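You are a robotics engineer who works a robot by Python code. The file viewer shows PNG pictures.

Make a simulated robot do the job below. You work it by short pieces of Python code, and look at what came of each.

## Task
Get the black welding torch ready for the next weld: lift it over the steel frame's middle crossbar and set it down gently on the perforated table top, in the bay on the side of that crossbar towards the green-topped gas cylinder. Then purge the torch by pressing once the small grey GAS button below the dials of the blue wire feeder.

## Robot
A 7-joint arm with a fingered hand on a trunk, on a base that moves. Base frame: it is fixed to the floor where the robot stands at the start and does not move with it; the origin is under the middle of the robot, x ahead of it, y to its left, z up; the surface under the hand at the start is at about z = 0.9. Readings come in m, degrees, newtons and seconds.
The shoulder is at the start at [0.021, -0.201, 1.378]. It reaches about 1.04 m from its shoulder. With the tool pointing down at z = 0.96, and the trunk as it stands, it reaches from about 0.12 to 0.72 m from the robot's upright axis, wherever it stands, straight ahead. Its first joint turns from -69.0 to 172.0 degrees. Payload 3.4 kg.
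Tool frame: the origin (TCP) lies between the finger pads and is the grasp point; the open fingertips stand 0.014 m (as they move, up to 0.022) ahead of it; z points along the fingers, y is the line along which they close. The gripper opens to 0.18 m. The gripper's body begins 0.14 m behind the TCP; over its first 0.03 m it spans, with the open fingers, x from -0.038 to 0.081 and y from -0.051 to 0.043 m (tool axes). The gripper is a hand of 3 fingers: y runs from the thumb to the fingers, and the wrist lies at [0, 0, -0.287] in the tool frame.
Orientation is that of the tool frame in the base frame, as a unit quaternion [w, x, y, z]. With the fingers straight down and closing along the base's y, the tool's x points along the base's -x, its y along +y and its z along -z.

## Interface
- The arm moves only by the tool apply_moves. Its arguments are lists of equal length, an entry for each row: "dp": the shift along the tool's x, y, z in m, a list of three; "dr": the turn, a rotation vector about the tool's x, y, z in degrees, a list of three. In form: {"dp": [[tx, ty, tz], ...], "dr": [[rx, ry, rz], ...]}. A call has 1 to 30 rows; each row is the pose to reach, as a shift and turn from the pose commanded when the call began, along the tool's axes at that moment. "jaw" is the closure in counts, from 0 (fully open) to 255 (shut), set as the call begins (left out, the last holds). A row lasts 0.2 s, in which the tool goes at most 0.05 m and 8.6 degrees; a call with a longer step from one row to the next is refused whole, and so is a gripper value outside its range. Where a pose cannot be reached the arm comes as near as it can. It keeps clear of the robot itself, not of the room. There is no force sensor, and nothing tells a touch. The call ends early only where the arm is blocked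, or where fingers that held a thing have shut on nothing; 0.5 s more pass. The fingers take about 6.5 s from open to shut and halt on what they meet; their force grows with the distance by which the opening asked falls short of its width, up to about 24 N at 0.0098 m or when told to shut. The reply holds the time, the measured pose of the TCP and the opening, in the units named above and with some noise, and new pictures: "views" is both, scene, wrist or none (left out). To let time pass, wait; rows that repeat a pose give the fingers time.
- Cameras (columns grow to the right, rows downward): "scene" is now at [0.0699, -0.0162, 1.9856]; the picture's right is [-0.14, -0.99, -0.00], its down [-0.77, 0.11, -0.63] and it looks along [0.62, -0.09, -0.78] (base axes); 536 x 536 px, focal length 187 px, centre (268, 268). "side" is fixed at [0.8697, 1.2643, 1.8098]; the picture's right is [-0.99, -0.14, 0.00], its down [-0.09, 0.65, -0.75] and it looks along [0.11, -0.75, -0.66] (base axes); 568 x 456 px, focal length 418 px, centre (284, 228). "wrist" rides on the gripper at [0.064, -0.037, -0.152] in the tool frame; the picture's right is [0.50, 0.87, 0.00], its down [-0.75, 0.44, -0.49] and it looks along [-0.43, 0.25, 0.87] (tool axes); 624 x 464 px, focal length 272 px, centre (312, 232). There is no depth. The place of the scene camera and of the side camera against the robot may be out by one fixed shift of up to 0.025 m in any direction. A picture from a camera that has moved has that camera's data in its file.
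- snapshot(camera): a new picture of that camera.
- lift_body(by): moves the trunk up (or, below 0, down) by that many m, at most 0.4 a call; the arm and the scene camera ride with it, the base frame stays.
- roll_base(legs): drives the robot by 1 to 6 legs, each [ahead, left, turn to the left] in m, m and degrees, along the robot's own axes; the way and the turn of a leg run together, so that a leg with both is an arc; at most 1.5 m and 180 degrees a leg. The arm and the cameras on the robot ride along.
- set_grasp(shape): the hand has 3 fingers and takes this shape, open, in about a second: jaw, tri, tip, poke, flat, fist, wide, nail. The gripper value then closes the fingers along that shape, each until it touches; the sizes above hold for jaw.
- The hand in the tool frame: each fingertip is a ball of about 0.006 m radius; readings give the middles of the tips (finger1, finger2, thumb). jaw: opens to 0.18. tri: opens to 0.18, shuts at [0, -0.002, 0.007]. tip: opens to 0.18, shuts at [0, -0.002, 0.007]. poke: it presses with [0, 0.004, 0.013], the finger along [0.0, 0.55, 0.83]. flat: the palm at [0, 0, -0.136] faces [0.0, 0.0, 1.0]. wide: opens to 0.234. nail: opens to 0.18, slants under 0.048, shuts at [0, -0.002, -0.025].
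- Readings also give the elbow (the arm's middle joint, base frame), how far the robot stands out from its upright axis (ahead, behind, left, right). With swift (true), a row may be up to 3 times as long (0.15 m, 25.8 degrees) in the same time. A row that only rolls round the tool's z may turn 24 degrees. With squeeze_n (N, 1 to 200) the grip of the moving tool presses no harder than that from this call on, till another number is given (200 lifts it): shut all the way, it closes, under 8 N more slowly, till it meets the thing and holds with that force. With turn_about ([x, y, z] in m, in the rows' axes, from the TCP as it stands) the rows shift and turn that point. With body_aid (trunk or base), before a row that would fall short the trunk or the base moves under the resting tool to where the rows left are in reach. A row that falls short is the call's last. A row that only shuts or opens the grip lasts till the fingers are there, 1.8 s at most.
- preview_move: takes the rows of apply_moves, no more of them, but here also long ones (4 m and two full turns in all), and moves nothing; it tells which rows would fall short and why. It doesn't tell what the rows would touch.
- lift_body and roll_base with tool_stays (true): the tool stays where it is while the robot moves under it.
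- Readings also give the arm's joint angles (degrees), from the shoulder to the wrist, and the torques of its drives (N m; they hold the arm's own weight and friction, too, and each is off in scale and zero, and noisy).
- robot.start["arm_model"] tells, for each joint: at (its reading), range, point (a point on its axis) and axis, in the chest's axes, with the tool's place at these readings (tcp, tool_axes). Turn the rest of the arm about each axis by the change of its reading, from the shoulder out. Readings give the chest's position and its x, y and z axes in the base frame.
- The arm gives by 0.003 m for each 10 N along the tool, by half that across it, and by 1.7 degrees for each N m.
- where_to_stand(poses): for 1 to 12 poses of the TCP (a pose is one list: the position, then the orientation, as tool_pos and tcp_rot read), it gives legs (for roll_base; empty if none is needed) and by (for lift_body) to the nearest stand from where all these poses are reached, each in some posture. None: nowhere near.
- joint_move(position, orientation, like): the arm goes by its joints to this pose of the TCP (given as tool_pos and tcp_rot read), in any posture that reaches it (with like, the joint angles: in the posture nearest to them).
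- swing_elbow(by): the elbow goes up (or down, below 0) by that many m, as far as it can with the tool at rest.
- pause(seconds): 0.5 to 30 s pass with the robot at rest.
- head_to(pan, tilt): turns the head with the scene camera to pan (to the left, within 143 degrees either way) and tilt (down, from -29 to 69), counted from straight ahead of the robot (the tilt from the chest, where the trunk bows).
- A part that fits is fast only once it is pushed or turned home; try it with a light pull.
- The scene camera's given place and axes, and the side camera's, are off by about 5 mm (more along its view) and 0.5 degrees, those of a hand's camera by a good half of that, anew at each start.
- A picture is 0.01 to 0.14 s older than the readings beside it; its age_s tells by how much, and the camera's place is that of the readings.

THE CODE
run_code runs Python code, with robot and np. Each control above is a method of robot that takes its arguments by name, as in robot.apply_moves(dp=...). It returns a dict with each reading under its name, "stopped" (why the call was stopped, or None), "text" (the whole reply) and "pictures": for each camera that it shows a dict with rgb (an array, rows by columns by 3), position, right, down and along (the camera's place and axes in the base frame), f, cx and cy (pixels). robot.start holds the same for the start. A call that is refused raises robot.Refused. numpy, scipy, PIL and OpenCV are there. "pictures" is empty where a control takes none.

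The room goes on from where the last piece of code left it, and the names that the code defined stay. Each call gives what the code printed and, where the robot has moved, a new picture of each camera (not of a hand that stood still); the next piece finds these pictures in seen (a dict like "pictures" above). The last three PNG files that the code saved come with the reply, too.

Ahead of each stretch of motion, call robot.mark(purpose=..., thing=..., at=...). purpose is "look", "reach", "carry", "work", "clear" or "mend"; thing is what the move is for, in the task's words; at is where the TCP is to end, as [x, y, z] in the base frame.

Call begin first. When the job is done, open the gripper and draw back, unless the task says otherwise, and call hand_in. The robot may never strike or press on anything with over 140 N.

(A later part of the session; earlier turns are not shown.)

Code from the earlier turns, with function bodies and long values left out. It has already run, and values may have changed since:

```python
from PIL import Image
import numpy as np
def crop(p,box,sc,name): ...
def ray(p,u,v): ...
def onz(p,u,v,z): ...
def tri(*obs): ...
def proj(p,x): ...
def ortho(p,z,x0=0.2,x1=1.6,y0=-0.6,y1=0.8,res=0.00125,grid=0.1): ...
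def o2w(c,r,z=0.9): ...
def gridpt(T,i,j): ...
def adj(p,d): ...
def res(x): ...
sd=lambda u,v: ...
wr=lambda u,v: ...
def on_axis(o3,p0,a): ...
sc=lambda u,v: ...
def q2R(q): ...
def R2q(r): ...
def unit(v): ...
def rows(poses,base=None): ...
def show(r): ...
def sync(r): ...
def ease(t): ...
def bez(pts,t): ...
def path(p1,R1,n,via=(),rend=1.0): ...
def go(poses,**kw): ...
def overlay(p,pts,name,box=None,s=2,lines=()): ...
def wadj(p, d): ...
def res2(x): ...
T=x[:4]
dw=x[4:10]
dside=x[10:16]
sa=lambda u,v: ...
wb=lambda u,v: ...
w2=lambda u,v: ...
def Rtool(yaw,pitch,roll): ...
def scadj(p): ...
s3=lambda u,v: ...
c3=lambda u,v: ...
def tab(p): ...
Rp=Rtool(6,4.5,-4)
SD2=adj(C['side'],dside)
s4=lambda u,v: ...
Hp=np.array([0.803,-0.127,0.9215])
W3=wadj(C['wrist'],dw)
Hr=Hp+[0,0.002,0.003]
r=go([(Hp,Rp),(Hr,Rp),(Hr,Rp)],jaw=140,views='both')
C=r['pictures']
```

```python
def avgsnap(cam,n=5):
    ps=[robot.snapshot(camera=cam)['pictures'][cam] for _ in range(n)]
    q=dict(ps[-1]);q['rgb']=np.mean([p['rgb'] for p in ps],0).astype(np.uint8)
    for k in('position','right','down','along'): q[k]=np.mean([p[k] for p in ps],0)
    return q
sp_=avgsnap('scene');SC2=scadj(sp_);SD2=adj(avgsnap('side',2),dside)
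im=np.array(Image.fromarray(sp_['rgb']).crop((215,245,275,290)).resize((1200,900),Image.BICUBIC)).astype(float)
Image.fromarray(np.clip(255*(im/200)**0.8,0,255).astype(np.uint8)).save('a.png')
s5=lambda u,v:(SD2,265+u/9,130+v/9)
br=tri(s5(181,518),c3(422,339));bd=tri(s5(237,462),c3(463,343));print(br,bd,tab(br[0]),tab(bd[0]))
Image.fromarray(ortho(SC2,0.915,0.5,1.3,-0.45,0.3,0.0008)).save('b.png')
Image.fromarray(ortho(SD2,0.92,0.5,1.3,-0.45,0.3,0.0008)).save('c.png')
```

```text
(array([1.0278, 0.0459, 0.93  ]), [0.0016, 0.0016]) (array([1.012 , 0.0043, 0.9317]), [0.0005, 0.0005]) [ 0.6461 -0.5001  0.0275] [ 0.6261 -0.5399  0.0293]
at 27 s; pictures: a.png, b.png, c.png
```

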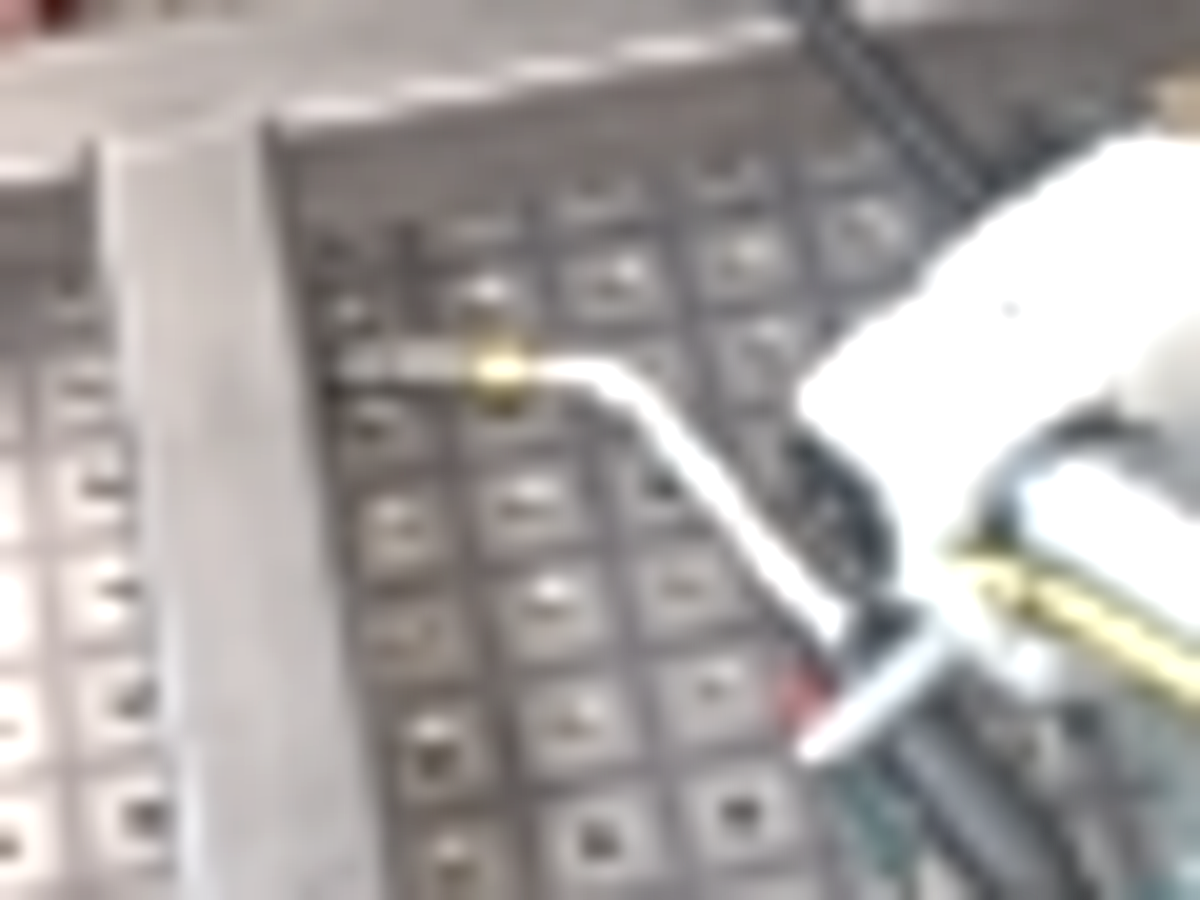

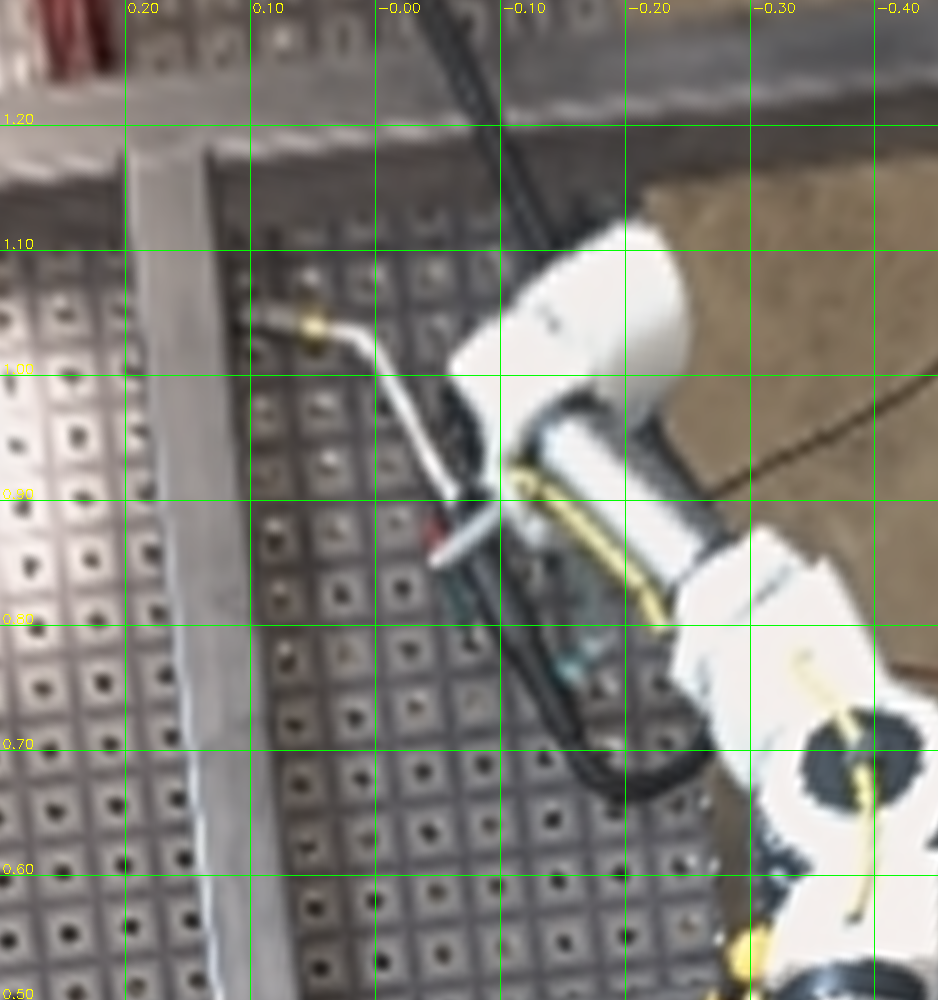

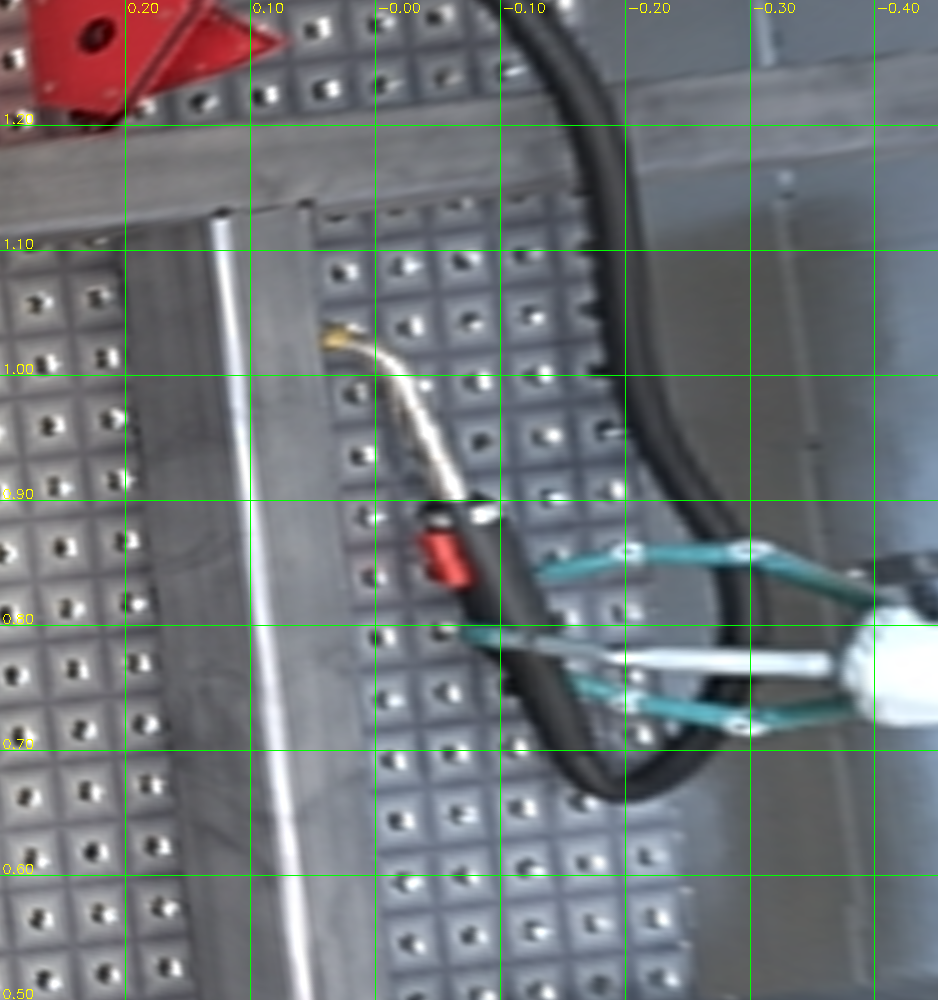

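```python
from scipy.optimize import minimize
anc=np.array([1.17,-0.06]);h0=np.radians(205);Lc=0.69;N=30;ds=Lc/N
def elast(Hx,Hy,yaw,th0=None):
    y=np.radians(yaw);a=np.array([np.cos(y),np.sin(y)]);tl=np.array([Hx,Hy])-0.136*a;h1=y+2*np.pi
    wts=np.r_[2,np.ones(N-1),2]
    def E(th):
        d=np.diff(np.r_[h0,th,h1]);g=wts*d/ds;return 0.5*np.sum(g*d),g[:-1]-g[1:]
    con=dict(type='eq',fun=lambda th:anc+ds*np.array([np.cos(th).sum(),np.sin(th).sum()])-tl,jac=lambda th:ds*np.array([-np.sin(th),np.cos(th)]))
    if th0 is None: th0=h0+(h1-h0)*np.linspace(0,1,N)**4
    o=minimize(E,th0,jac=True,constraints=[con],method='SLSQP',options=dict(maxiter=500,ftol=1e-12));th=o.x
    pts=np.vstack([anc,anc+ds*np.cumsum(np.c_[np.cos(th),np.sin(th)],0)])
    k=wts*np.diff(np.r_[h0,th,h1])/ds
    c=np.linalg.lstsq(np.c_[pts,np.ones(N+1)],k,rcond=None)[0]
    return pts,c@[Hx,Hy,1],np.hypot(c[0],c[1]),k
for nm,q in [('lift',(0.62,-0.03,81)),('mid',(0.72,-0.075,54)),('over',(0.812,-0.116,20)),('down',(0.80,-0.115,21)),('now',(0.82,-0.10,29)),('',(0.83,-0.14,29)),('',(0.86,-0.15,30)),('',(0.87,-0.17,33)),('',(0.89,-0.18,38)),('',(0.90,-0.20,45)),('',(0.78,-0.19,130)),('',(0.80,-0.15,140)),('',(0.82,-0.12,150))]:
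    pts,tq,F,k=elast(*q);y=np.radians(q[2]);a=np.array([np.cos(y),np.sin(y),0]);l_=np.array([-a[1],a[0],0]);Hh=np.array([q[0],q[1],0.92])
    print(nm,q,'torque/EI %.1f F/EI %.0f'%(tq,F),'ymin',pts[np.argmin(pts[:,1])],'xmin %.3f'%pts[:,0].min(),'tip gap',(np.array([0.7464,-0.431])-tab(Hh+0.302*a+0.085*l_)[:2]),'tail in %.3f'%(tab(Hh-0.136*a)[1]+0.775))
```

```text
lift (0.62, -0.03, 81) torque/EI -66.3 F/EI 837 ymin [ 0.5844 -0.1823] xmin 0.564 tip gap [ 0.5185 -0.2107] tail in 0.110
mid (0.72, -0.075, 54) torque/EI -4.3 F/EI 343 ymin [ 0.6206 -0.1973] xmin 0.588 tip gap [ 0.2806 -0.1237] tail in 0.085
over (0.812, -0.116, 20) torque/EI 11.0 F/EI 119 ymin [ 0.6613 -0.1651] xmin 0.620 tip gap [0.0595 0.052 ] tail in 0.103
down (0.8, -0.115, 21) torque/EI 11.7 F/EI 137 ymin [ 0.6502 -0.1662] xmin 0.613 tip gap [0.0741 0.045 ] tail in 0.103
now (0.82, -0.1, 29) torque/EI 8.6 F/EI 116 ymin [ 0.6789 -0.1722] xmin 0.630 tip gap [ 0.0777 -0.0038] tail in 0.098
 (0.83, -0.14, 29) torque/EI 9.7 F/EI 107 ymin [ 0.689  -0.2124] xmin 0.637 tip gap [0.0718 0.037 ] tail in 0.057
 (0.86, -0.15, 30) torque/EI 8.3 F/EI 82 ymin [ 0.7205 -0.2255] xmin 0.656 tip gap [0.0465 0.0458] tail in 0.042
 (0.87, -0.17, 33) torque/EI 8.5 F/EI 79 ymin [ 0.7347 -0.2528] xmin 0.666 tip gap [0.0494 0.0544] tail in 0.014
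 (0.89, -0.18, 38) torque/EI 7.7 F/EI 72 ymin [ 0.7397 -0.2772] xmin 0.683 tip gap [0.05   0.0472] tail in -0.008
 (0.9, -0.2, 45) torque/EI 7.8 F/EI 73 ymin [ 0.7626 -0.3145] xmin 0.699 tip gap [0.072  0.0442] tail in -0.043
 (0.78, -0.19, 130) torque/EI -3.2 F/EI 126 ymin [ 0.8408 -0.3832] xmin 0.786 tip gap [0.6108 0.0762] tail in -0.047
 (0.8, -0.15, 140) torque/EI -1.8 F/EI 96 ymin [ 0.8821 -0.357 ] xmin 0.827 tip gap [0.6183 0.0832] tail in 0.006
 (0.82, -0.12, 150) torque/EI -1.2 F/EI 81 ymin [ 0.9422 -0.3404] xmin 0.880 tip gap [0.6186 0.1049] tail in 0.051
at 27 s; pictures: none, as the robot has not moved
```

```python
Lc=0.70;ds=Lc/N
for nm,q in [('lift',(0.62,-0.03,81)),('mid',(0.72,-0.075,54)),('over',(0.812,-0.116,20)),('down',(0.80,-0.115,21)),('now',(0.82,-0.10,29)),('',(0.83,-0.14,29)),('',(0.86,-0.13,30)),('',(0.86,-0.15,30)),('',(0.88,-0.15,33)),('',(0.87,-0.17,33)),('',(0.89,-0.18,38)),('',(0.90,-0.20,45)),('',(0.78,-0.17,130)),('',(0.80,-0.12,140)),('',(0.82,-0.08,150))]:
    pts,tq,F,k=elast(q[0],q[1],q[2]-360);y=np.radians(q[2]);a=np.array([np.cos(y),np.sin(y),0]);l_=np.array([-a[1],a[0],0]);Hh=np.array([q[0],q[1],0.92])
    print(nm,q,'torque/EI %.1f F/EI %.0f'%(tq,F),'ymin',pts[np.argmin(pts[:,1])],'xmin %.3f'%pts[:,0].min(),'tip gap',(np.array([0.7464,-0.431])-tab(Hh+0.302*a+0.085*l_)[:2]),'tail in %.3f'%(tab(Hh-0.136*a)[1]+0.775))
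```

```text
lift (0.62, -0.03, 81) torque/EI -15.1 F/EI 40 ymin [ 0.7393 -0.2829] xmin 0.598 tip gap [ 0.5185 -0.2107] tail in 0.110
mid (0.72, -0.075, 54) torque/EI -17.0 F/EI 63 ymin [ 0.7292 -0.3084] xmin 0.628 tip gap [ 0.2806 -0.1237] tail in 0.085
over (0.812, -0.116, 20) torque/EI -13.4 F/EI 79 ymin [ 0.7463 -0.2946] xmin 0.647 tip gap [0.0595 0.052 ] tail in 0.103
down (0.8, -0.115, 21) torque/EI -14.7 F/EI 87 ymin [ 0.7431 -0.2912] xmin 0.638 tip gap [0.0741 0.045 ] tail in 0.103
now (0.82, -0.1, 29) torque/EI -11.3 F/EI 57 ymin [ 0.7593 -0.3098] xmin 0.666 tip gap [ 0.0777 -0.0038] tail in 0.098
 (0.83, -0.14, 29) torque/EI -11.3 F/EI 63 ymin [ 0.7782 -0.3405] xmin 0.678 tip gap [0.0718 0.037 ] tail in 0.057
 (0.86, -0.13, 30) torque/EI -8.3 F/EI 48 ymin [ 0.8134 -0.3469] xmin 0.705 tip gap [0.0444 0.0259] tail in 0.061
 (0.86, -0.15, 30) torque/EI -8.8 F/EI 53 ymin [ 0.7983 -0.3603] xmin 0.706 tip gap [0.0465 0.0458] tail in 0.042
 (0.88, -0.15, 33) torque/EI -6.9 F/EI 46 ymin [ 0.815  -0.3734] xmin 0.730 tip gap [0.0374 0.0355] tail in 0.033
 (0.87, -0.17, 33) torque/EI -8.3 F/EI 52 ymin [ 0.8186 -0.383 ] xmin 0.723 tip gap [0.0494 0.0544] tail in 0.014
 (0.89, -0.18, 38) torque/EI -6.7 F/EI 47 ymin [ 0.8464 -0.4058] xmin 0.752 tip gap [0.05   0.0472] tail in -0.008
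 (0.9, -0.2, 45) torque/EI -6.0 F/EI 46 ymin [ 0.8573 -0.4337] xmin 0.779 tip gap [0.072  0.0442] tail in -0.043
 (0.78, -0.17, 130) torque/EI 13.8 F/EI 71 ymin [ 1.0476 -0.4365] xmin 0.867 tip gap [0.6087 0.0563] tail in -0.027
 (0.8, -0.12, 140) torque/EI 18.8 F/EI 85 ymin [ 1.0745 -0.412 ] xmin 0.904 tip gap [0.6152 0.0533] tail in 0.035
 (0.82, -0.08, 150) torque/EI 21.7 F/EI 96 ymin [ 1.0892 -0.3898] xmin 0.938 tip gap [0.6145 0.0651] tail in 0.091
at 27 s; pictures: none, as the robot has not moved
```

```python
W3=wadj(C['wrist'],dw)
def mid(p,a,b,z):
    o,d1=ray(p,*a);_,d2=ray(p,*b);d=unit(d1+d2);x=o+d*(z-o[2])/d[2];return x,np.linalg.norm(x-o)*np.sin(np.arccos(d1@d2)/2)
pa=mid(W3,(281,20),(358,32),0.9215);pb=mid(W3,(262,210),(325,218),0.9215);pc=mid(W3,(259,343),(286,347),0.917);pe=mid(W3,(265,252),(310,258),0.92)
print(pa,pb,pe,pc)
a5=unit((pa[0]-pc[0])*[1,1,0]);print(np.degrees(np.arctan2(a5[1],a5[0])))
tp=np.array(r['tool_pos']);l5=np.array([-a5[1],a5[0],0])
print('tcp from tail: along',(tp-pc[0])@a5,'left',(tp-pb[0])@l5)
G2=pb[0]+((tp-pb[0])@a5+0.004)*a5-0.007*l5;G2[2]=0.927
Rg2=Rtool(21,10,-3)
P2=G2+[0.052,-0.045,0];Rp2=Rtool(22,16,1)
print(G2,P2)
for pit in(14,16,18):
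    print(pit,robot.preview_move(**rows([(G2,Rg2),(P2,Rtool(22,pit,1))]))['text'])
crop(C['wrist'],(160,0,460,420),3,'a.png')
```

```text
(array([ 0.883 , -0.0701,  0.9215]), np.float64(0.018786823143137555)) (array([ 0.7959, -0.1152,  0.9215]), np.float64(0.019751424170222583)) (array([ 0.7688, -0.1288,  0.92  ]), np.float64(0.01526408210735807)) (array([ 0.6919, -0.1661,  0.917 ]), np.float64(0.011008711717477465))
26.664953828732692
tcp from tail: along 0.11738081905663995 left -0.009892970746867534
[ 0.8041 -0.1189  0.927 ] [ 0.8561 -0.1639  0.927 ]
14 every row is in reach
fingertips at the last pose, as now bent (base frame): [[0.901, -0.169, 0.931], [0.828, -0.198, 0.912], [0.839, -0.117, 0.92]]
16 every row is in reach
fingertips at the last pose, as now bent (base frame): [[0.901, -0.169, 0.933], [0.829, -0.198, 0.91], [0.839, -0.117, 0.92]]
18 every row is in reach
fingertips at the last pose, as now bent (base frame): [[0.901, -0.169, 0.934], [0.83, -0.198, 0.909], [0.839, -0.117, 0.921]]
at 27 s; pictures: scene, wrist, side, a.png
```

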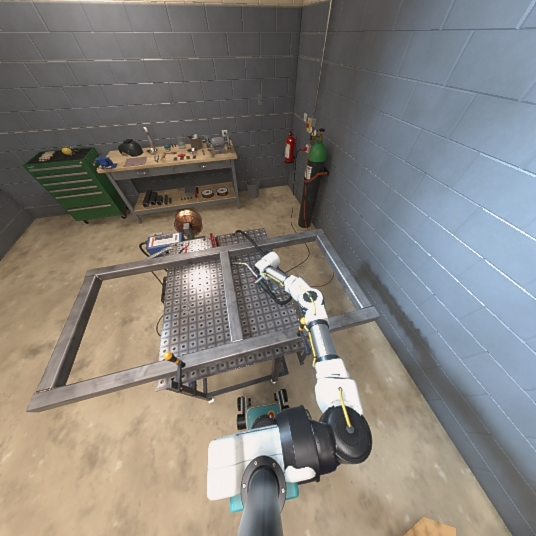

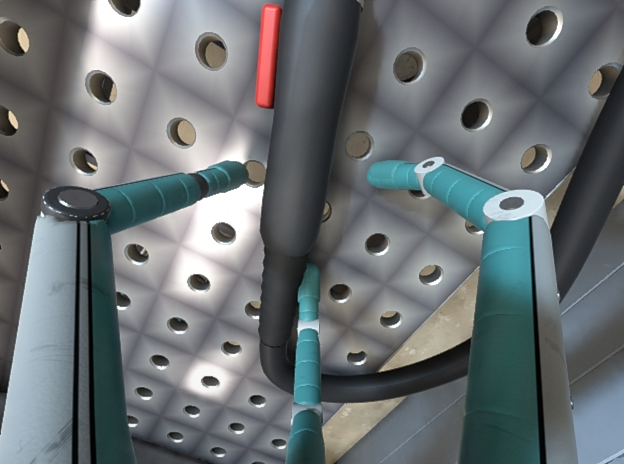

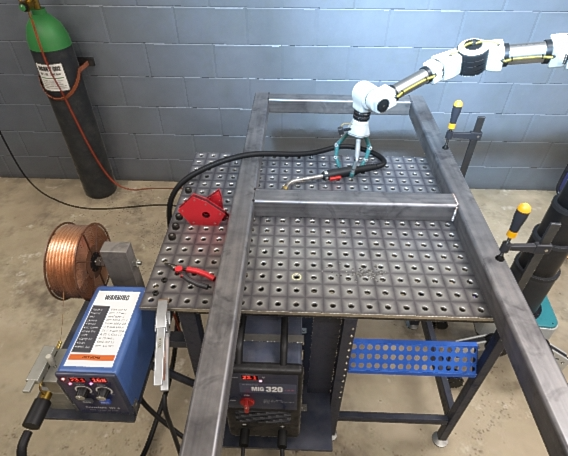

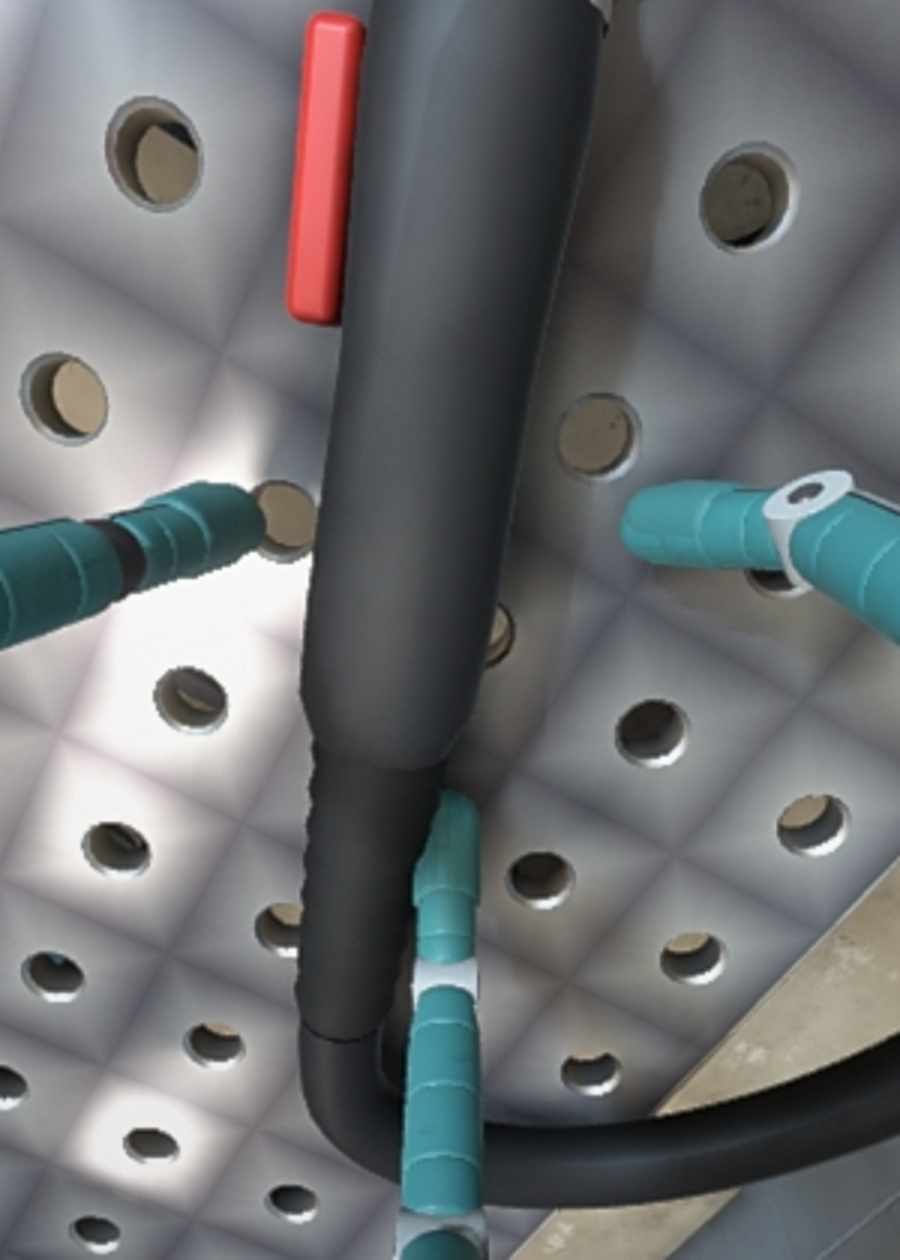

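```python
Rg2=Rtool(23,11,-3)
robot.mark(purpose='mend',thing='black welding torch',at=G2.tolist())
r=go(path(G2,Rg2,5),jaw=160)
r=go([(G2,Rg2)],jaw=255,views='both');show(r)
C=r['pictures'];C['side']=robot.snapshot(camera='side')['pictures']['side']
Image.fromarray(ortho(scadj(C['scene']),0.92,0.5,1.3,-0.45,0.3,0.0008)).save('a.png')
crop(C['side'],(265,130,405,200),9,'b.png')
```

```text
stopped None
t 30.9
tool_pos [0.8013, -0.1183, 0.9277]
tcp_rot [-0.042, 0.975, 0.199, 0.091]
width 0.0428
fingertips [[0.0099, 0.0166, 0.0037], [-0.0169, 0.017, 0.0051], [0.0003, -0.0266, 0.0065]]
joint angles [83.8, 18.1, -107.1, 58.5, 93.7, -59.3, 107.9]
joint torques [37.2, -1.8, 11.57, 1.18, 0.12, 0.78, -0.19]
elbow [0.4329, -0.2916, 1.3276]
robot x, y, heading [0.0424, 0.0022, -0.0]
chest position [0.0447, -0.0048, 1.3769]
at 31 s; pictures: scene, wrist, side, a.png, b.png
```

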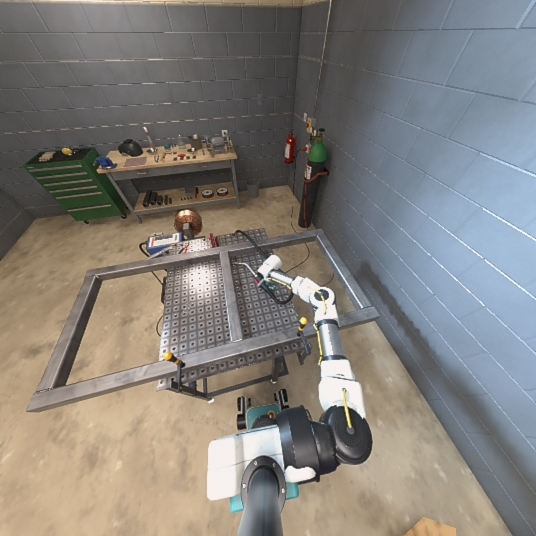

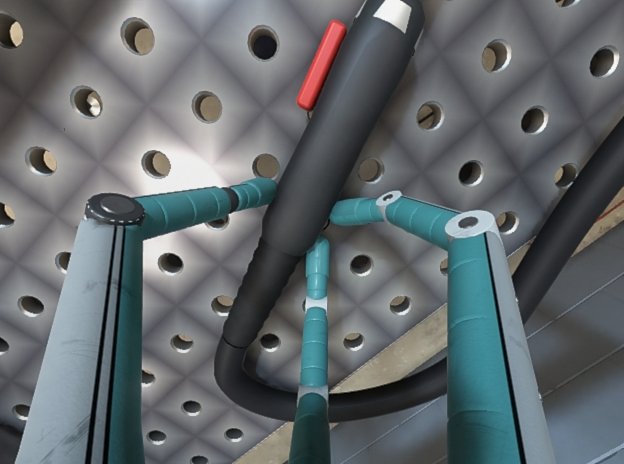

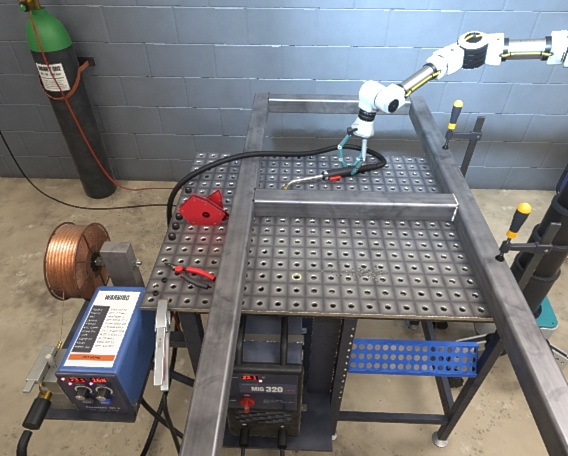

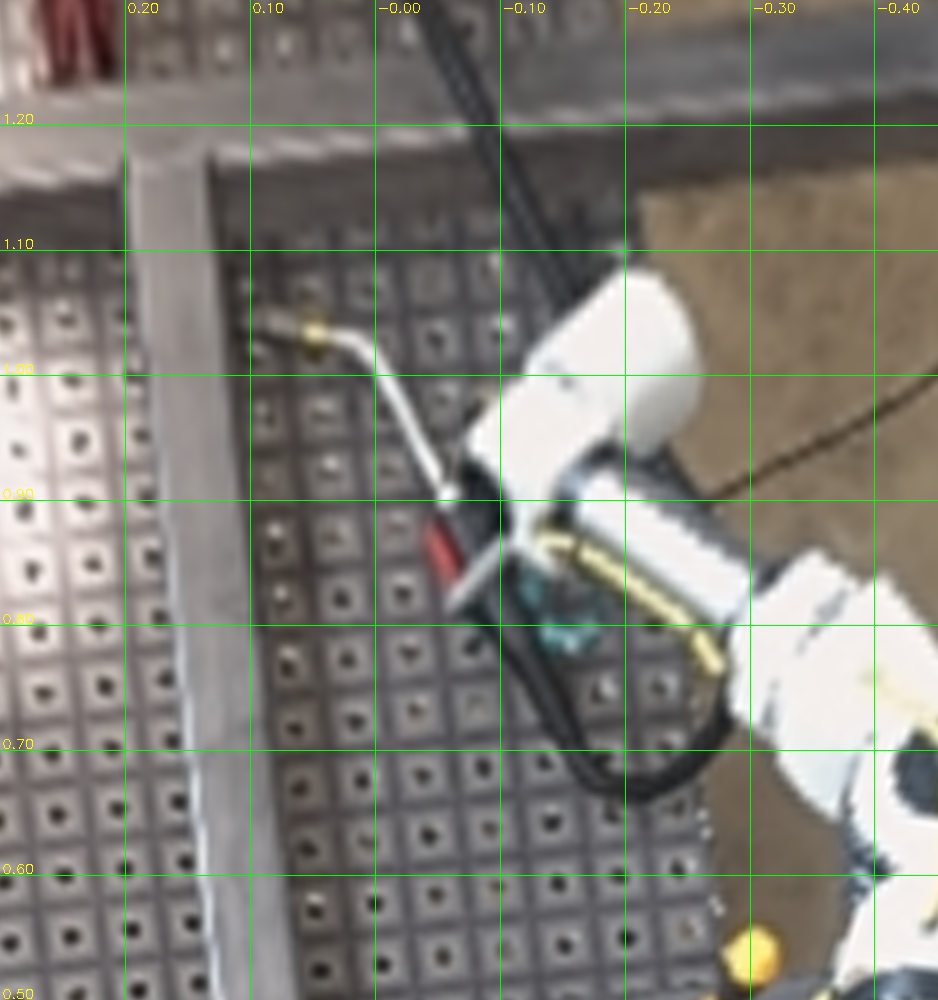

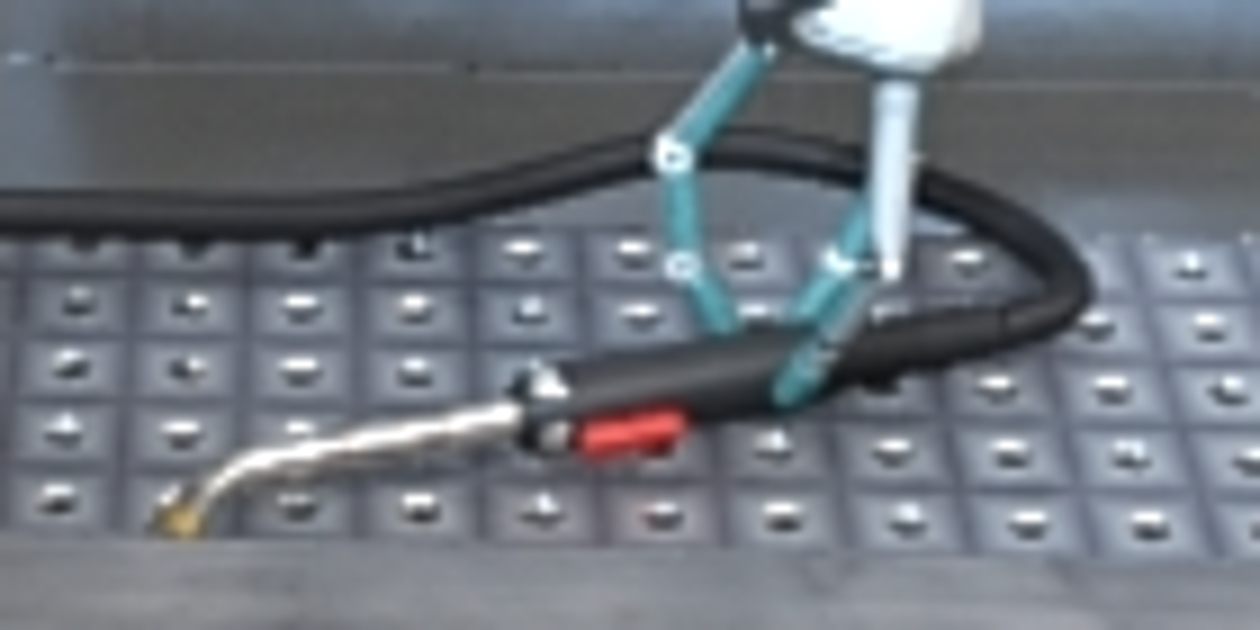

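```python
P2=G2+[0.052,-0.046,-0.002];Rp2=Rtool(23,14,-1)
robot.mark(purpose='mend',thing='black welding torch',at=P2.tolist())
r=go(path(P2,Rp2,12,via=[G2+[0.005,-0.015,0.012],P2+[-0.008,0,0.014]]),views='both');show(r)
C=r['pictures'];C['side']=robot.snapshot(camera='side')['pictures']['side']
Image.fromarray(ortho(scadj(C['scene']),0.92,0.5,1.3,-0.45,0.3,0.0008)).save('a.png')
crop(C['side'],(255,130,395,200),9,'b.png')
```

```text
stopped None
t 33.5
tool_pos [0.8541, -0.1622, 0.9294]
tcp_rot [-0.038, 0.972, 0.202, 0.118]
width 0.045
fingertips [[0.0181, 0.0085, 0.005], [-0.0143, 0.0147, 0.0054], [-0.0006, -0.0321, 0.0065]]
joint angles [80.3, 11.6, -101.5, 36.2, 96.3, -60.0, 90.9]
joint torques [39.7, 0.93, 7.74, -1.54, -0.71, 1.01, 0.15]
elbow [0.4371, -0.2488, 1.3057]
robot x, y, heading [0.0425, 0.0022, -0.0]
chest position [0.045, -0.0036, 1.378]
at 34 s; pictures: scene, wrist, side, a.png, b.png
```

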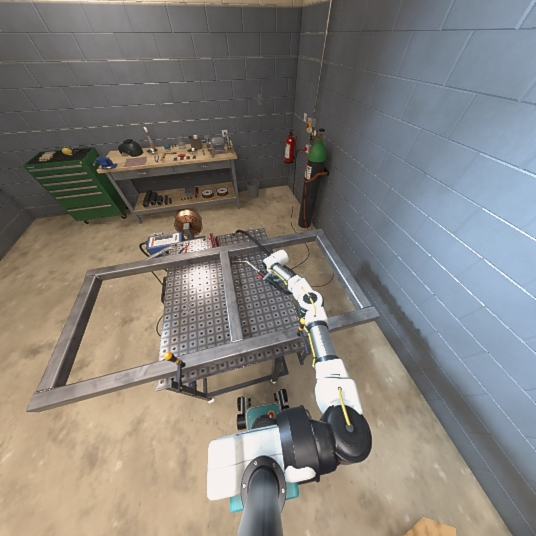

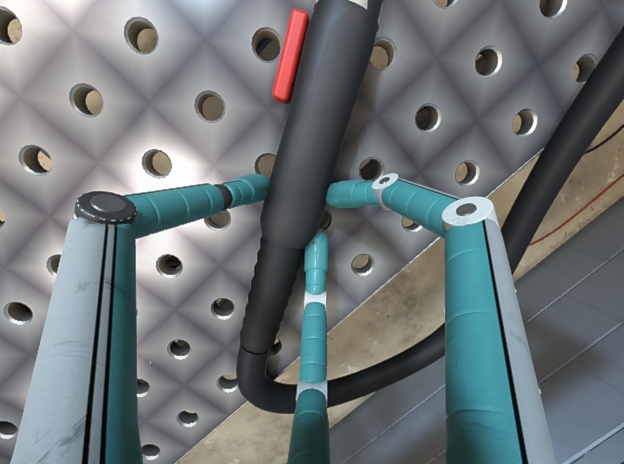

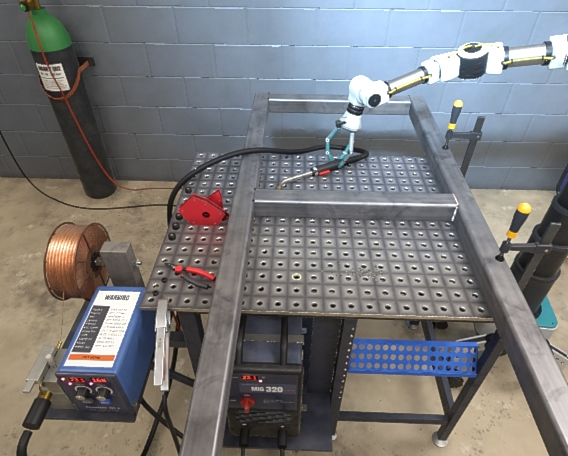

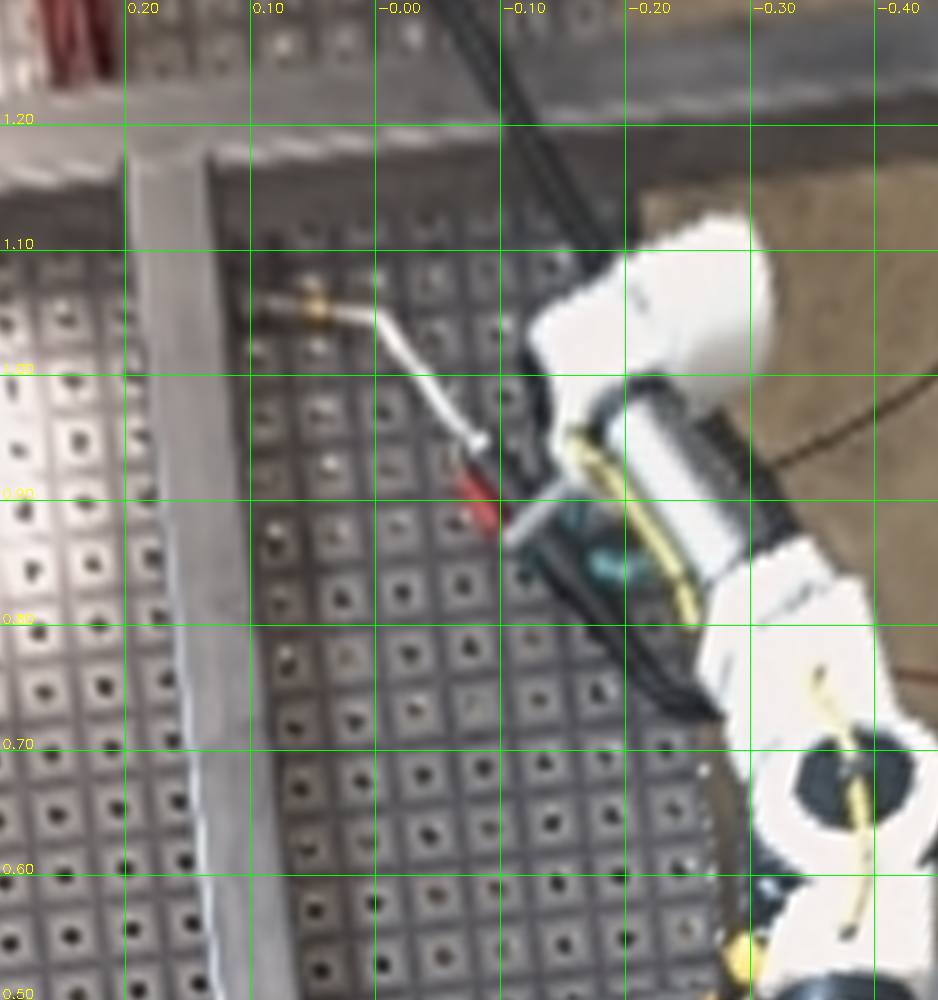

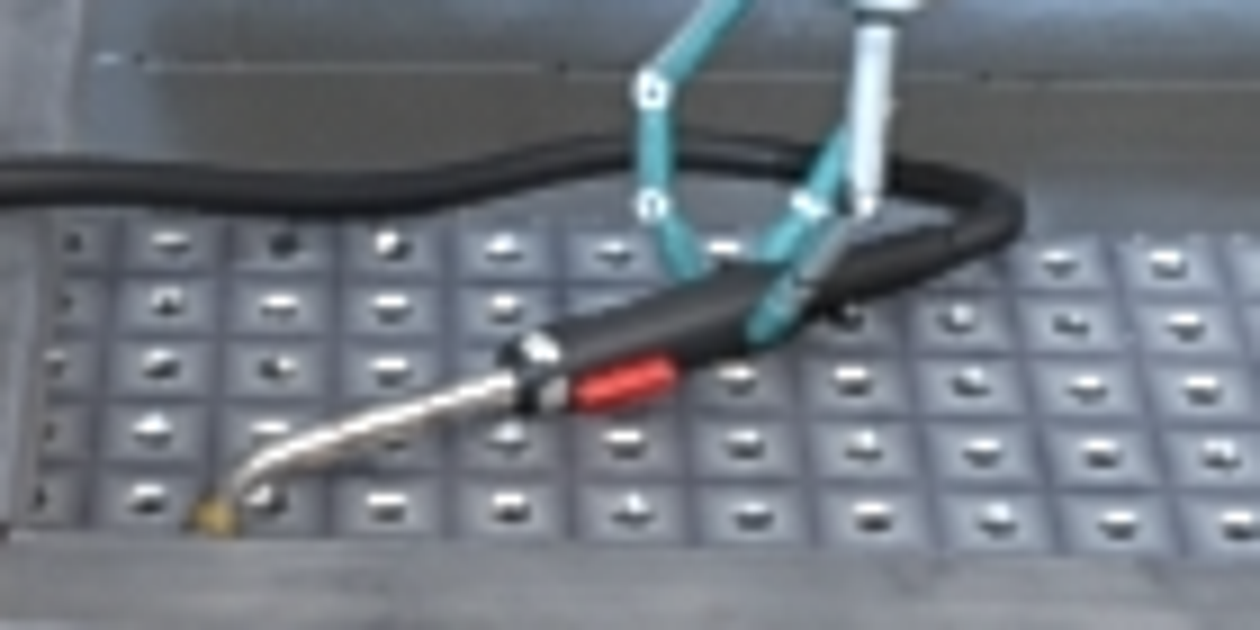

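```python
P3=P2+[0.006,0.002,0.0];Rp3=Rtool(14,15.5,-1)
pv=robot.preview_move(**rows([(P3,Rp3)]));print(pv['text'])
if 'every row' in pv['text']:
    robot.mark(purpose='mend',thing='black welding torch',at=P3.tolist())
    r=go(path(P3,Rp3,7,via=[P2+[0.003,0.001,0.008]]),views='both');show(r)
    C=r['pictures'];C['side']=robot.snapshot(camera='side')['pictures']['side']
    Image.fromarray(ortho(scadj(C['scene']),0.92,0.5,1.3,-0.45,0.3,0.0008)).save('a.png')
    crop(C['side'],(245,130,385,200),9,'b.png')
```

```text
every row is in reach
fingertips at the last pose, as now bent (base frame): [[0.881, -0.164, 0.926], [0.852, -0.177, 0.917], [0.854, -0.129, 0.921]]
stopped None
t 35.4
tool_pos [0.8593, -0.1606, 0.9283]
tcp_rot [-0.024, 0.982, 0.126, 0.136]
width 0.0445
fingertips [[0.0211, 0.0075, 0.0042], [-0.0103, 0.0172, 0.004], [-0.0001, -0.0296, 0.006]]
joint angles [81.4, 13.3, -105.9, 42.4, 93.6, -56.2, 106.1]
joint torques [38.95, 0.81, 7.22, -2.1, -0.61, 0.73, 0.46]
elbow [0.4374, -0.2588, 1.3126]
robot x, y, heading [0.0425, 0.0022, -0.0]
chest position [0.0449, -0.0039, 1.3784]
at 35 s; pictures: scene, wrist, side, a.png, b.png
```

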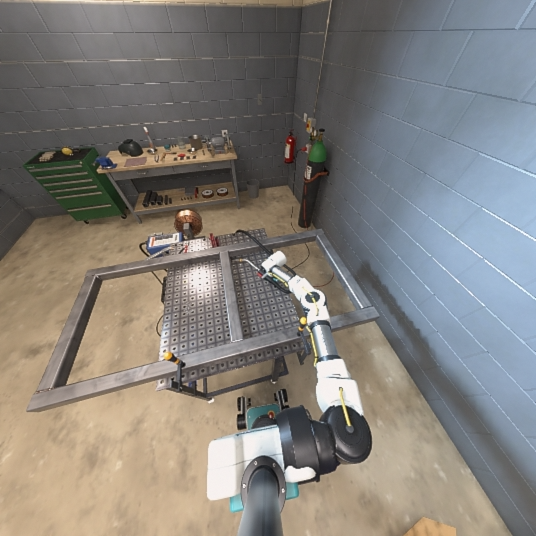

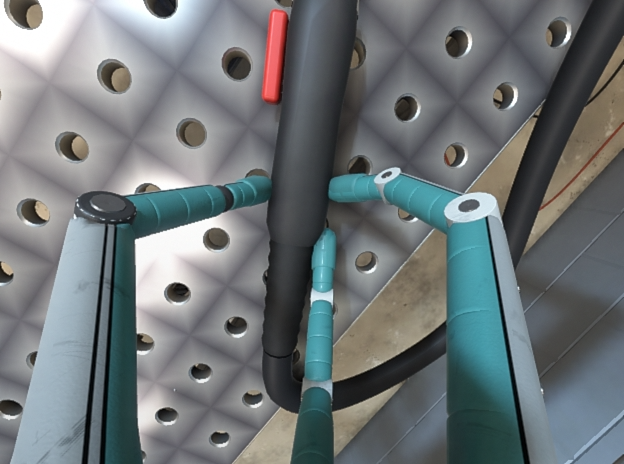

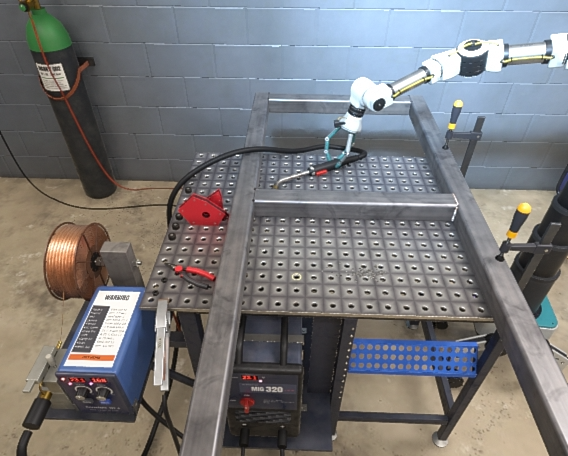

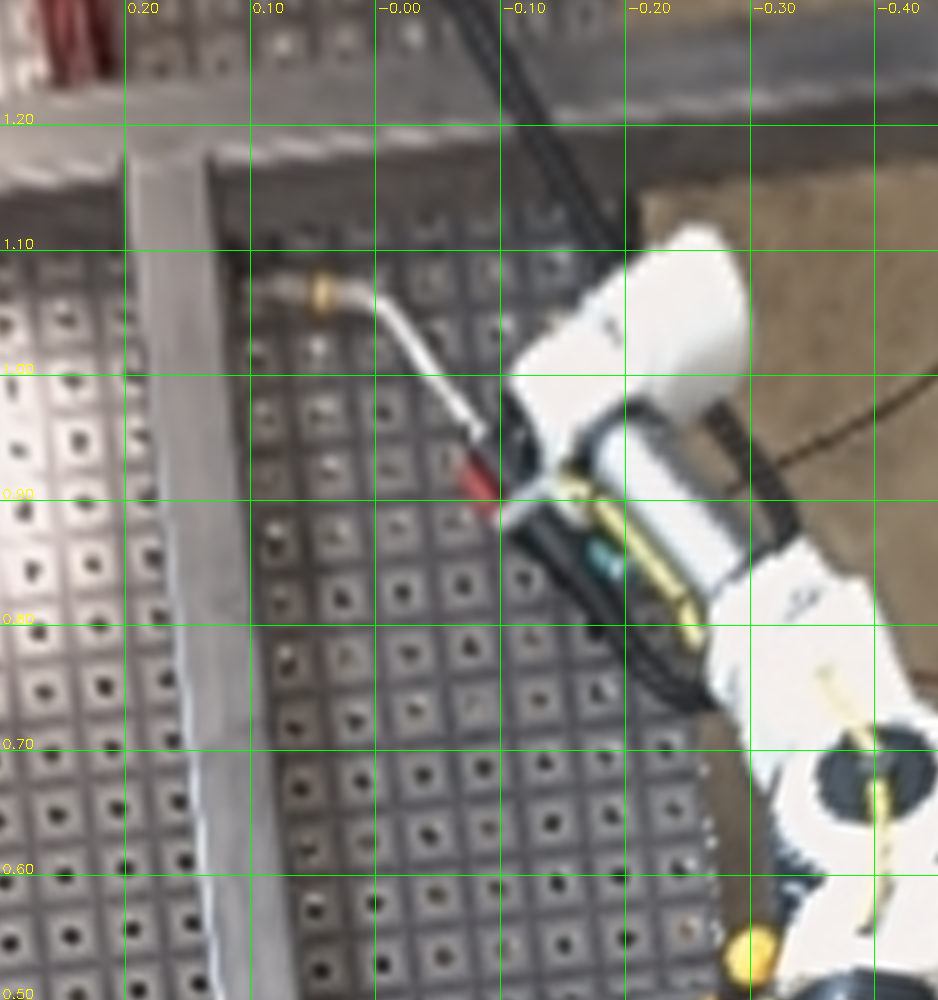

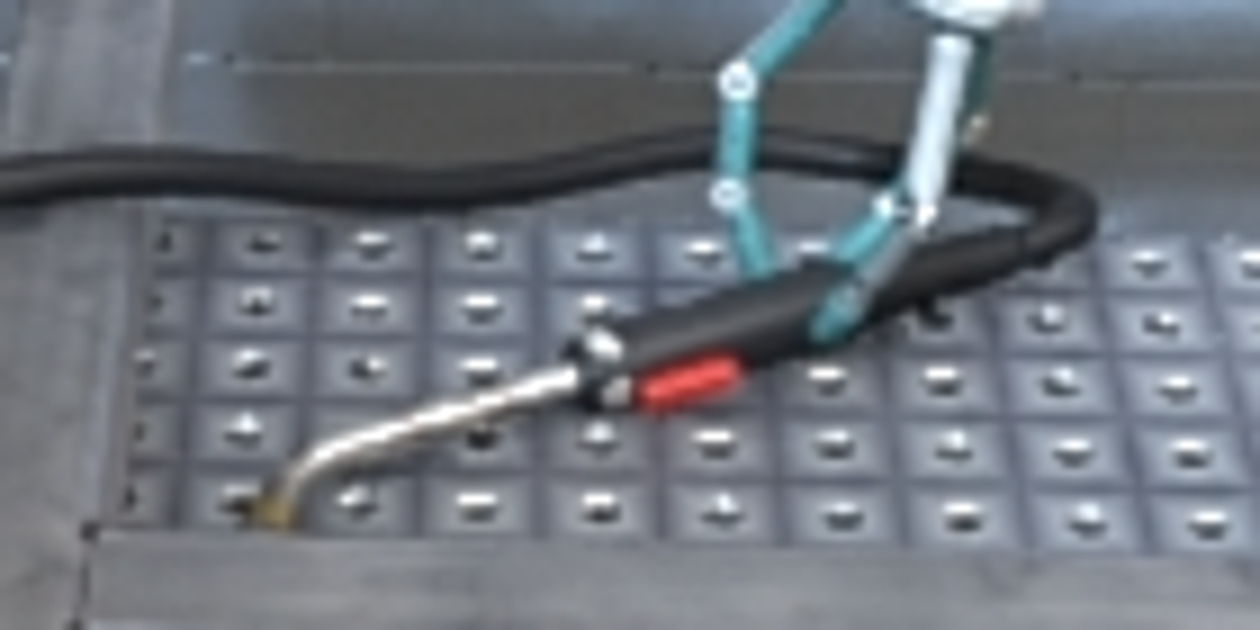

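```python
P4=P3+[0.001,-0.001,0.012];Rp4=Rtool(9,19,-8)
robot.mark(purpose='mend',thing='black welding torch',at=P4.tolist())
r=go(path(P4,Rp4,7),views='both');show(r)
C=r['pictures'];C['side']=robot.snapshot(camera='side')['pictures']['side']
Image.fromarray(ortho(scadj(C['scene']),0.93,0.5,1.3,-0.45,0.3,0.0008)).save('a.png')
Image.fromarray(ortho(adj(C['side'],dside),0.93,0.5,1.3,-0.45,0.3,0.0008)).save('c.png')
crop(C['side'],(245,130,385,200),9,'b.png')
```

```text
stopped None
t 37.1
tool_pos [0.8619, -0.1612, 0.938]
tcp_rot [-0.08, 0.979, 0.089, 0.162]
width 0.0452
fingertips [[0.0202, 0.0066, 0.0055], [-0.0113, 0.0185, 0.0031], [0.0007, -0.0289, 0.0066]]
joint angles [81.7, 19.7, -103.5, 50.6, 94.1, -51.4, 110.7]
joint torques [43.79, 1.79, 11.44, -1.7, -0.81, 0.77, 0.36]
elbow [0.426, -0.3013, 1.3162]
robot x, y, heading [0.0425, 0.0022, -0.0]
chest position [0.0468, -0.0042, 1.3766]
at 37 s; pictures: scene, wrist, side, a.png, c.png, b.png
```

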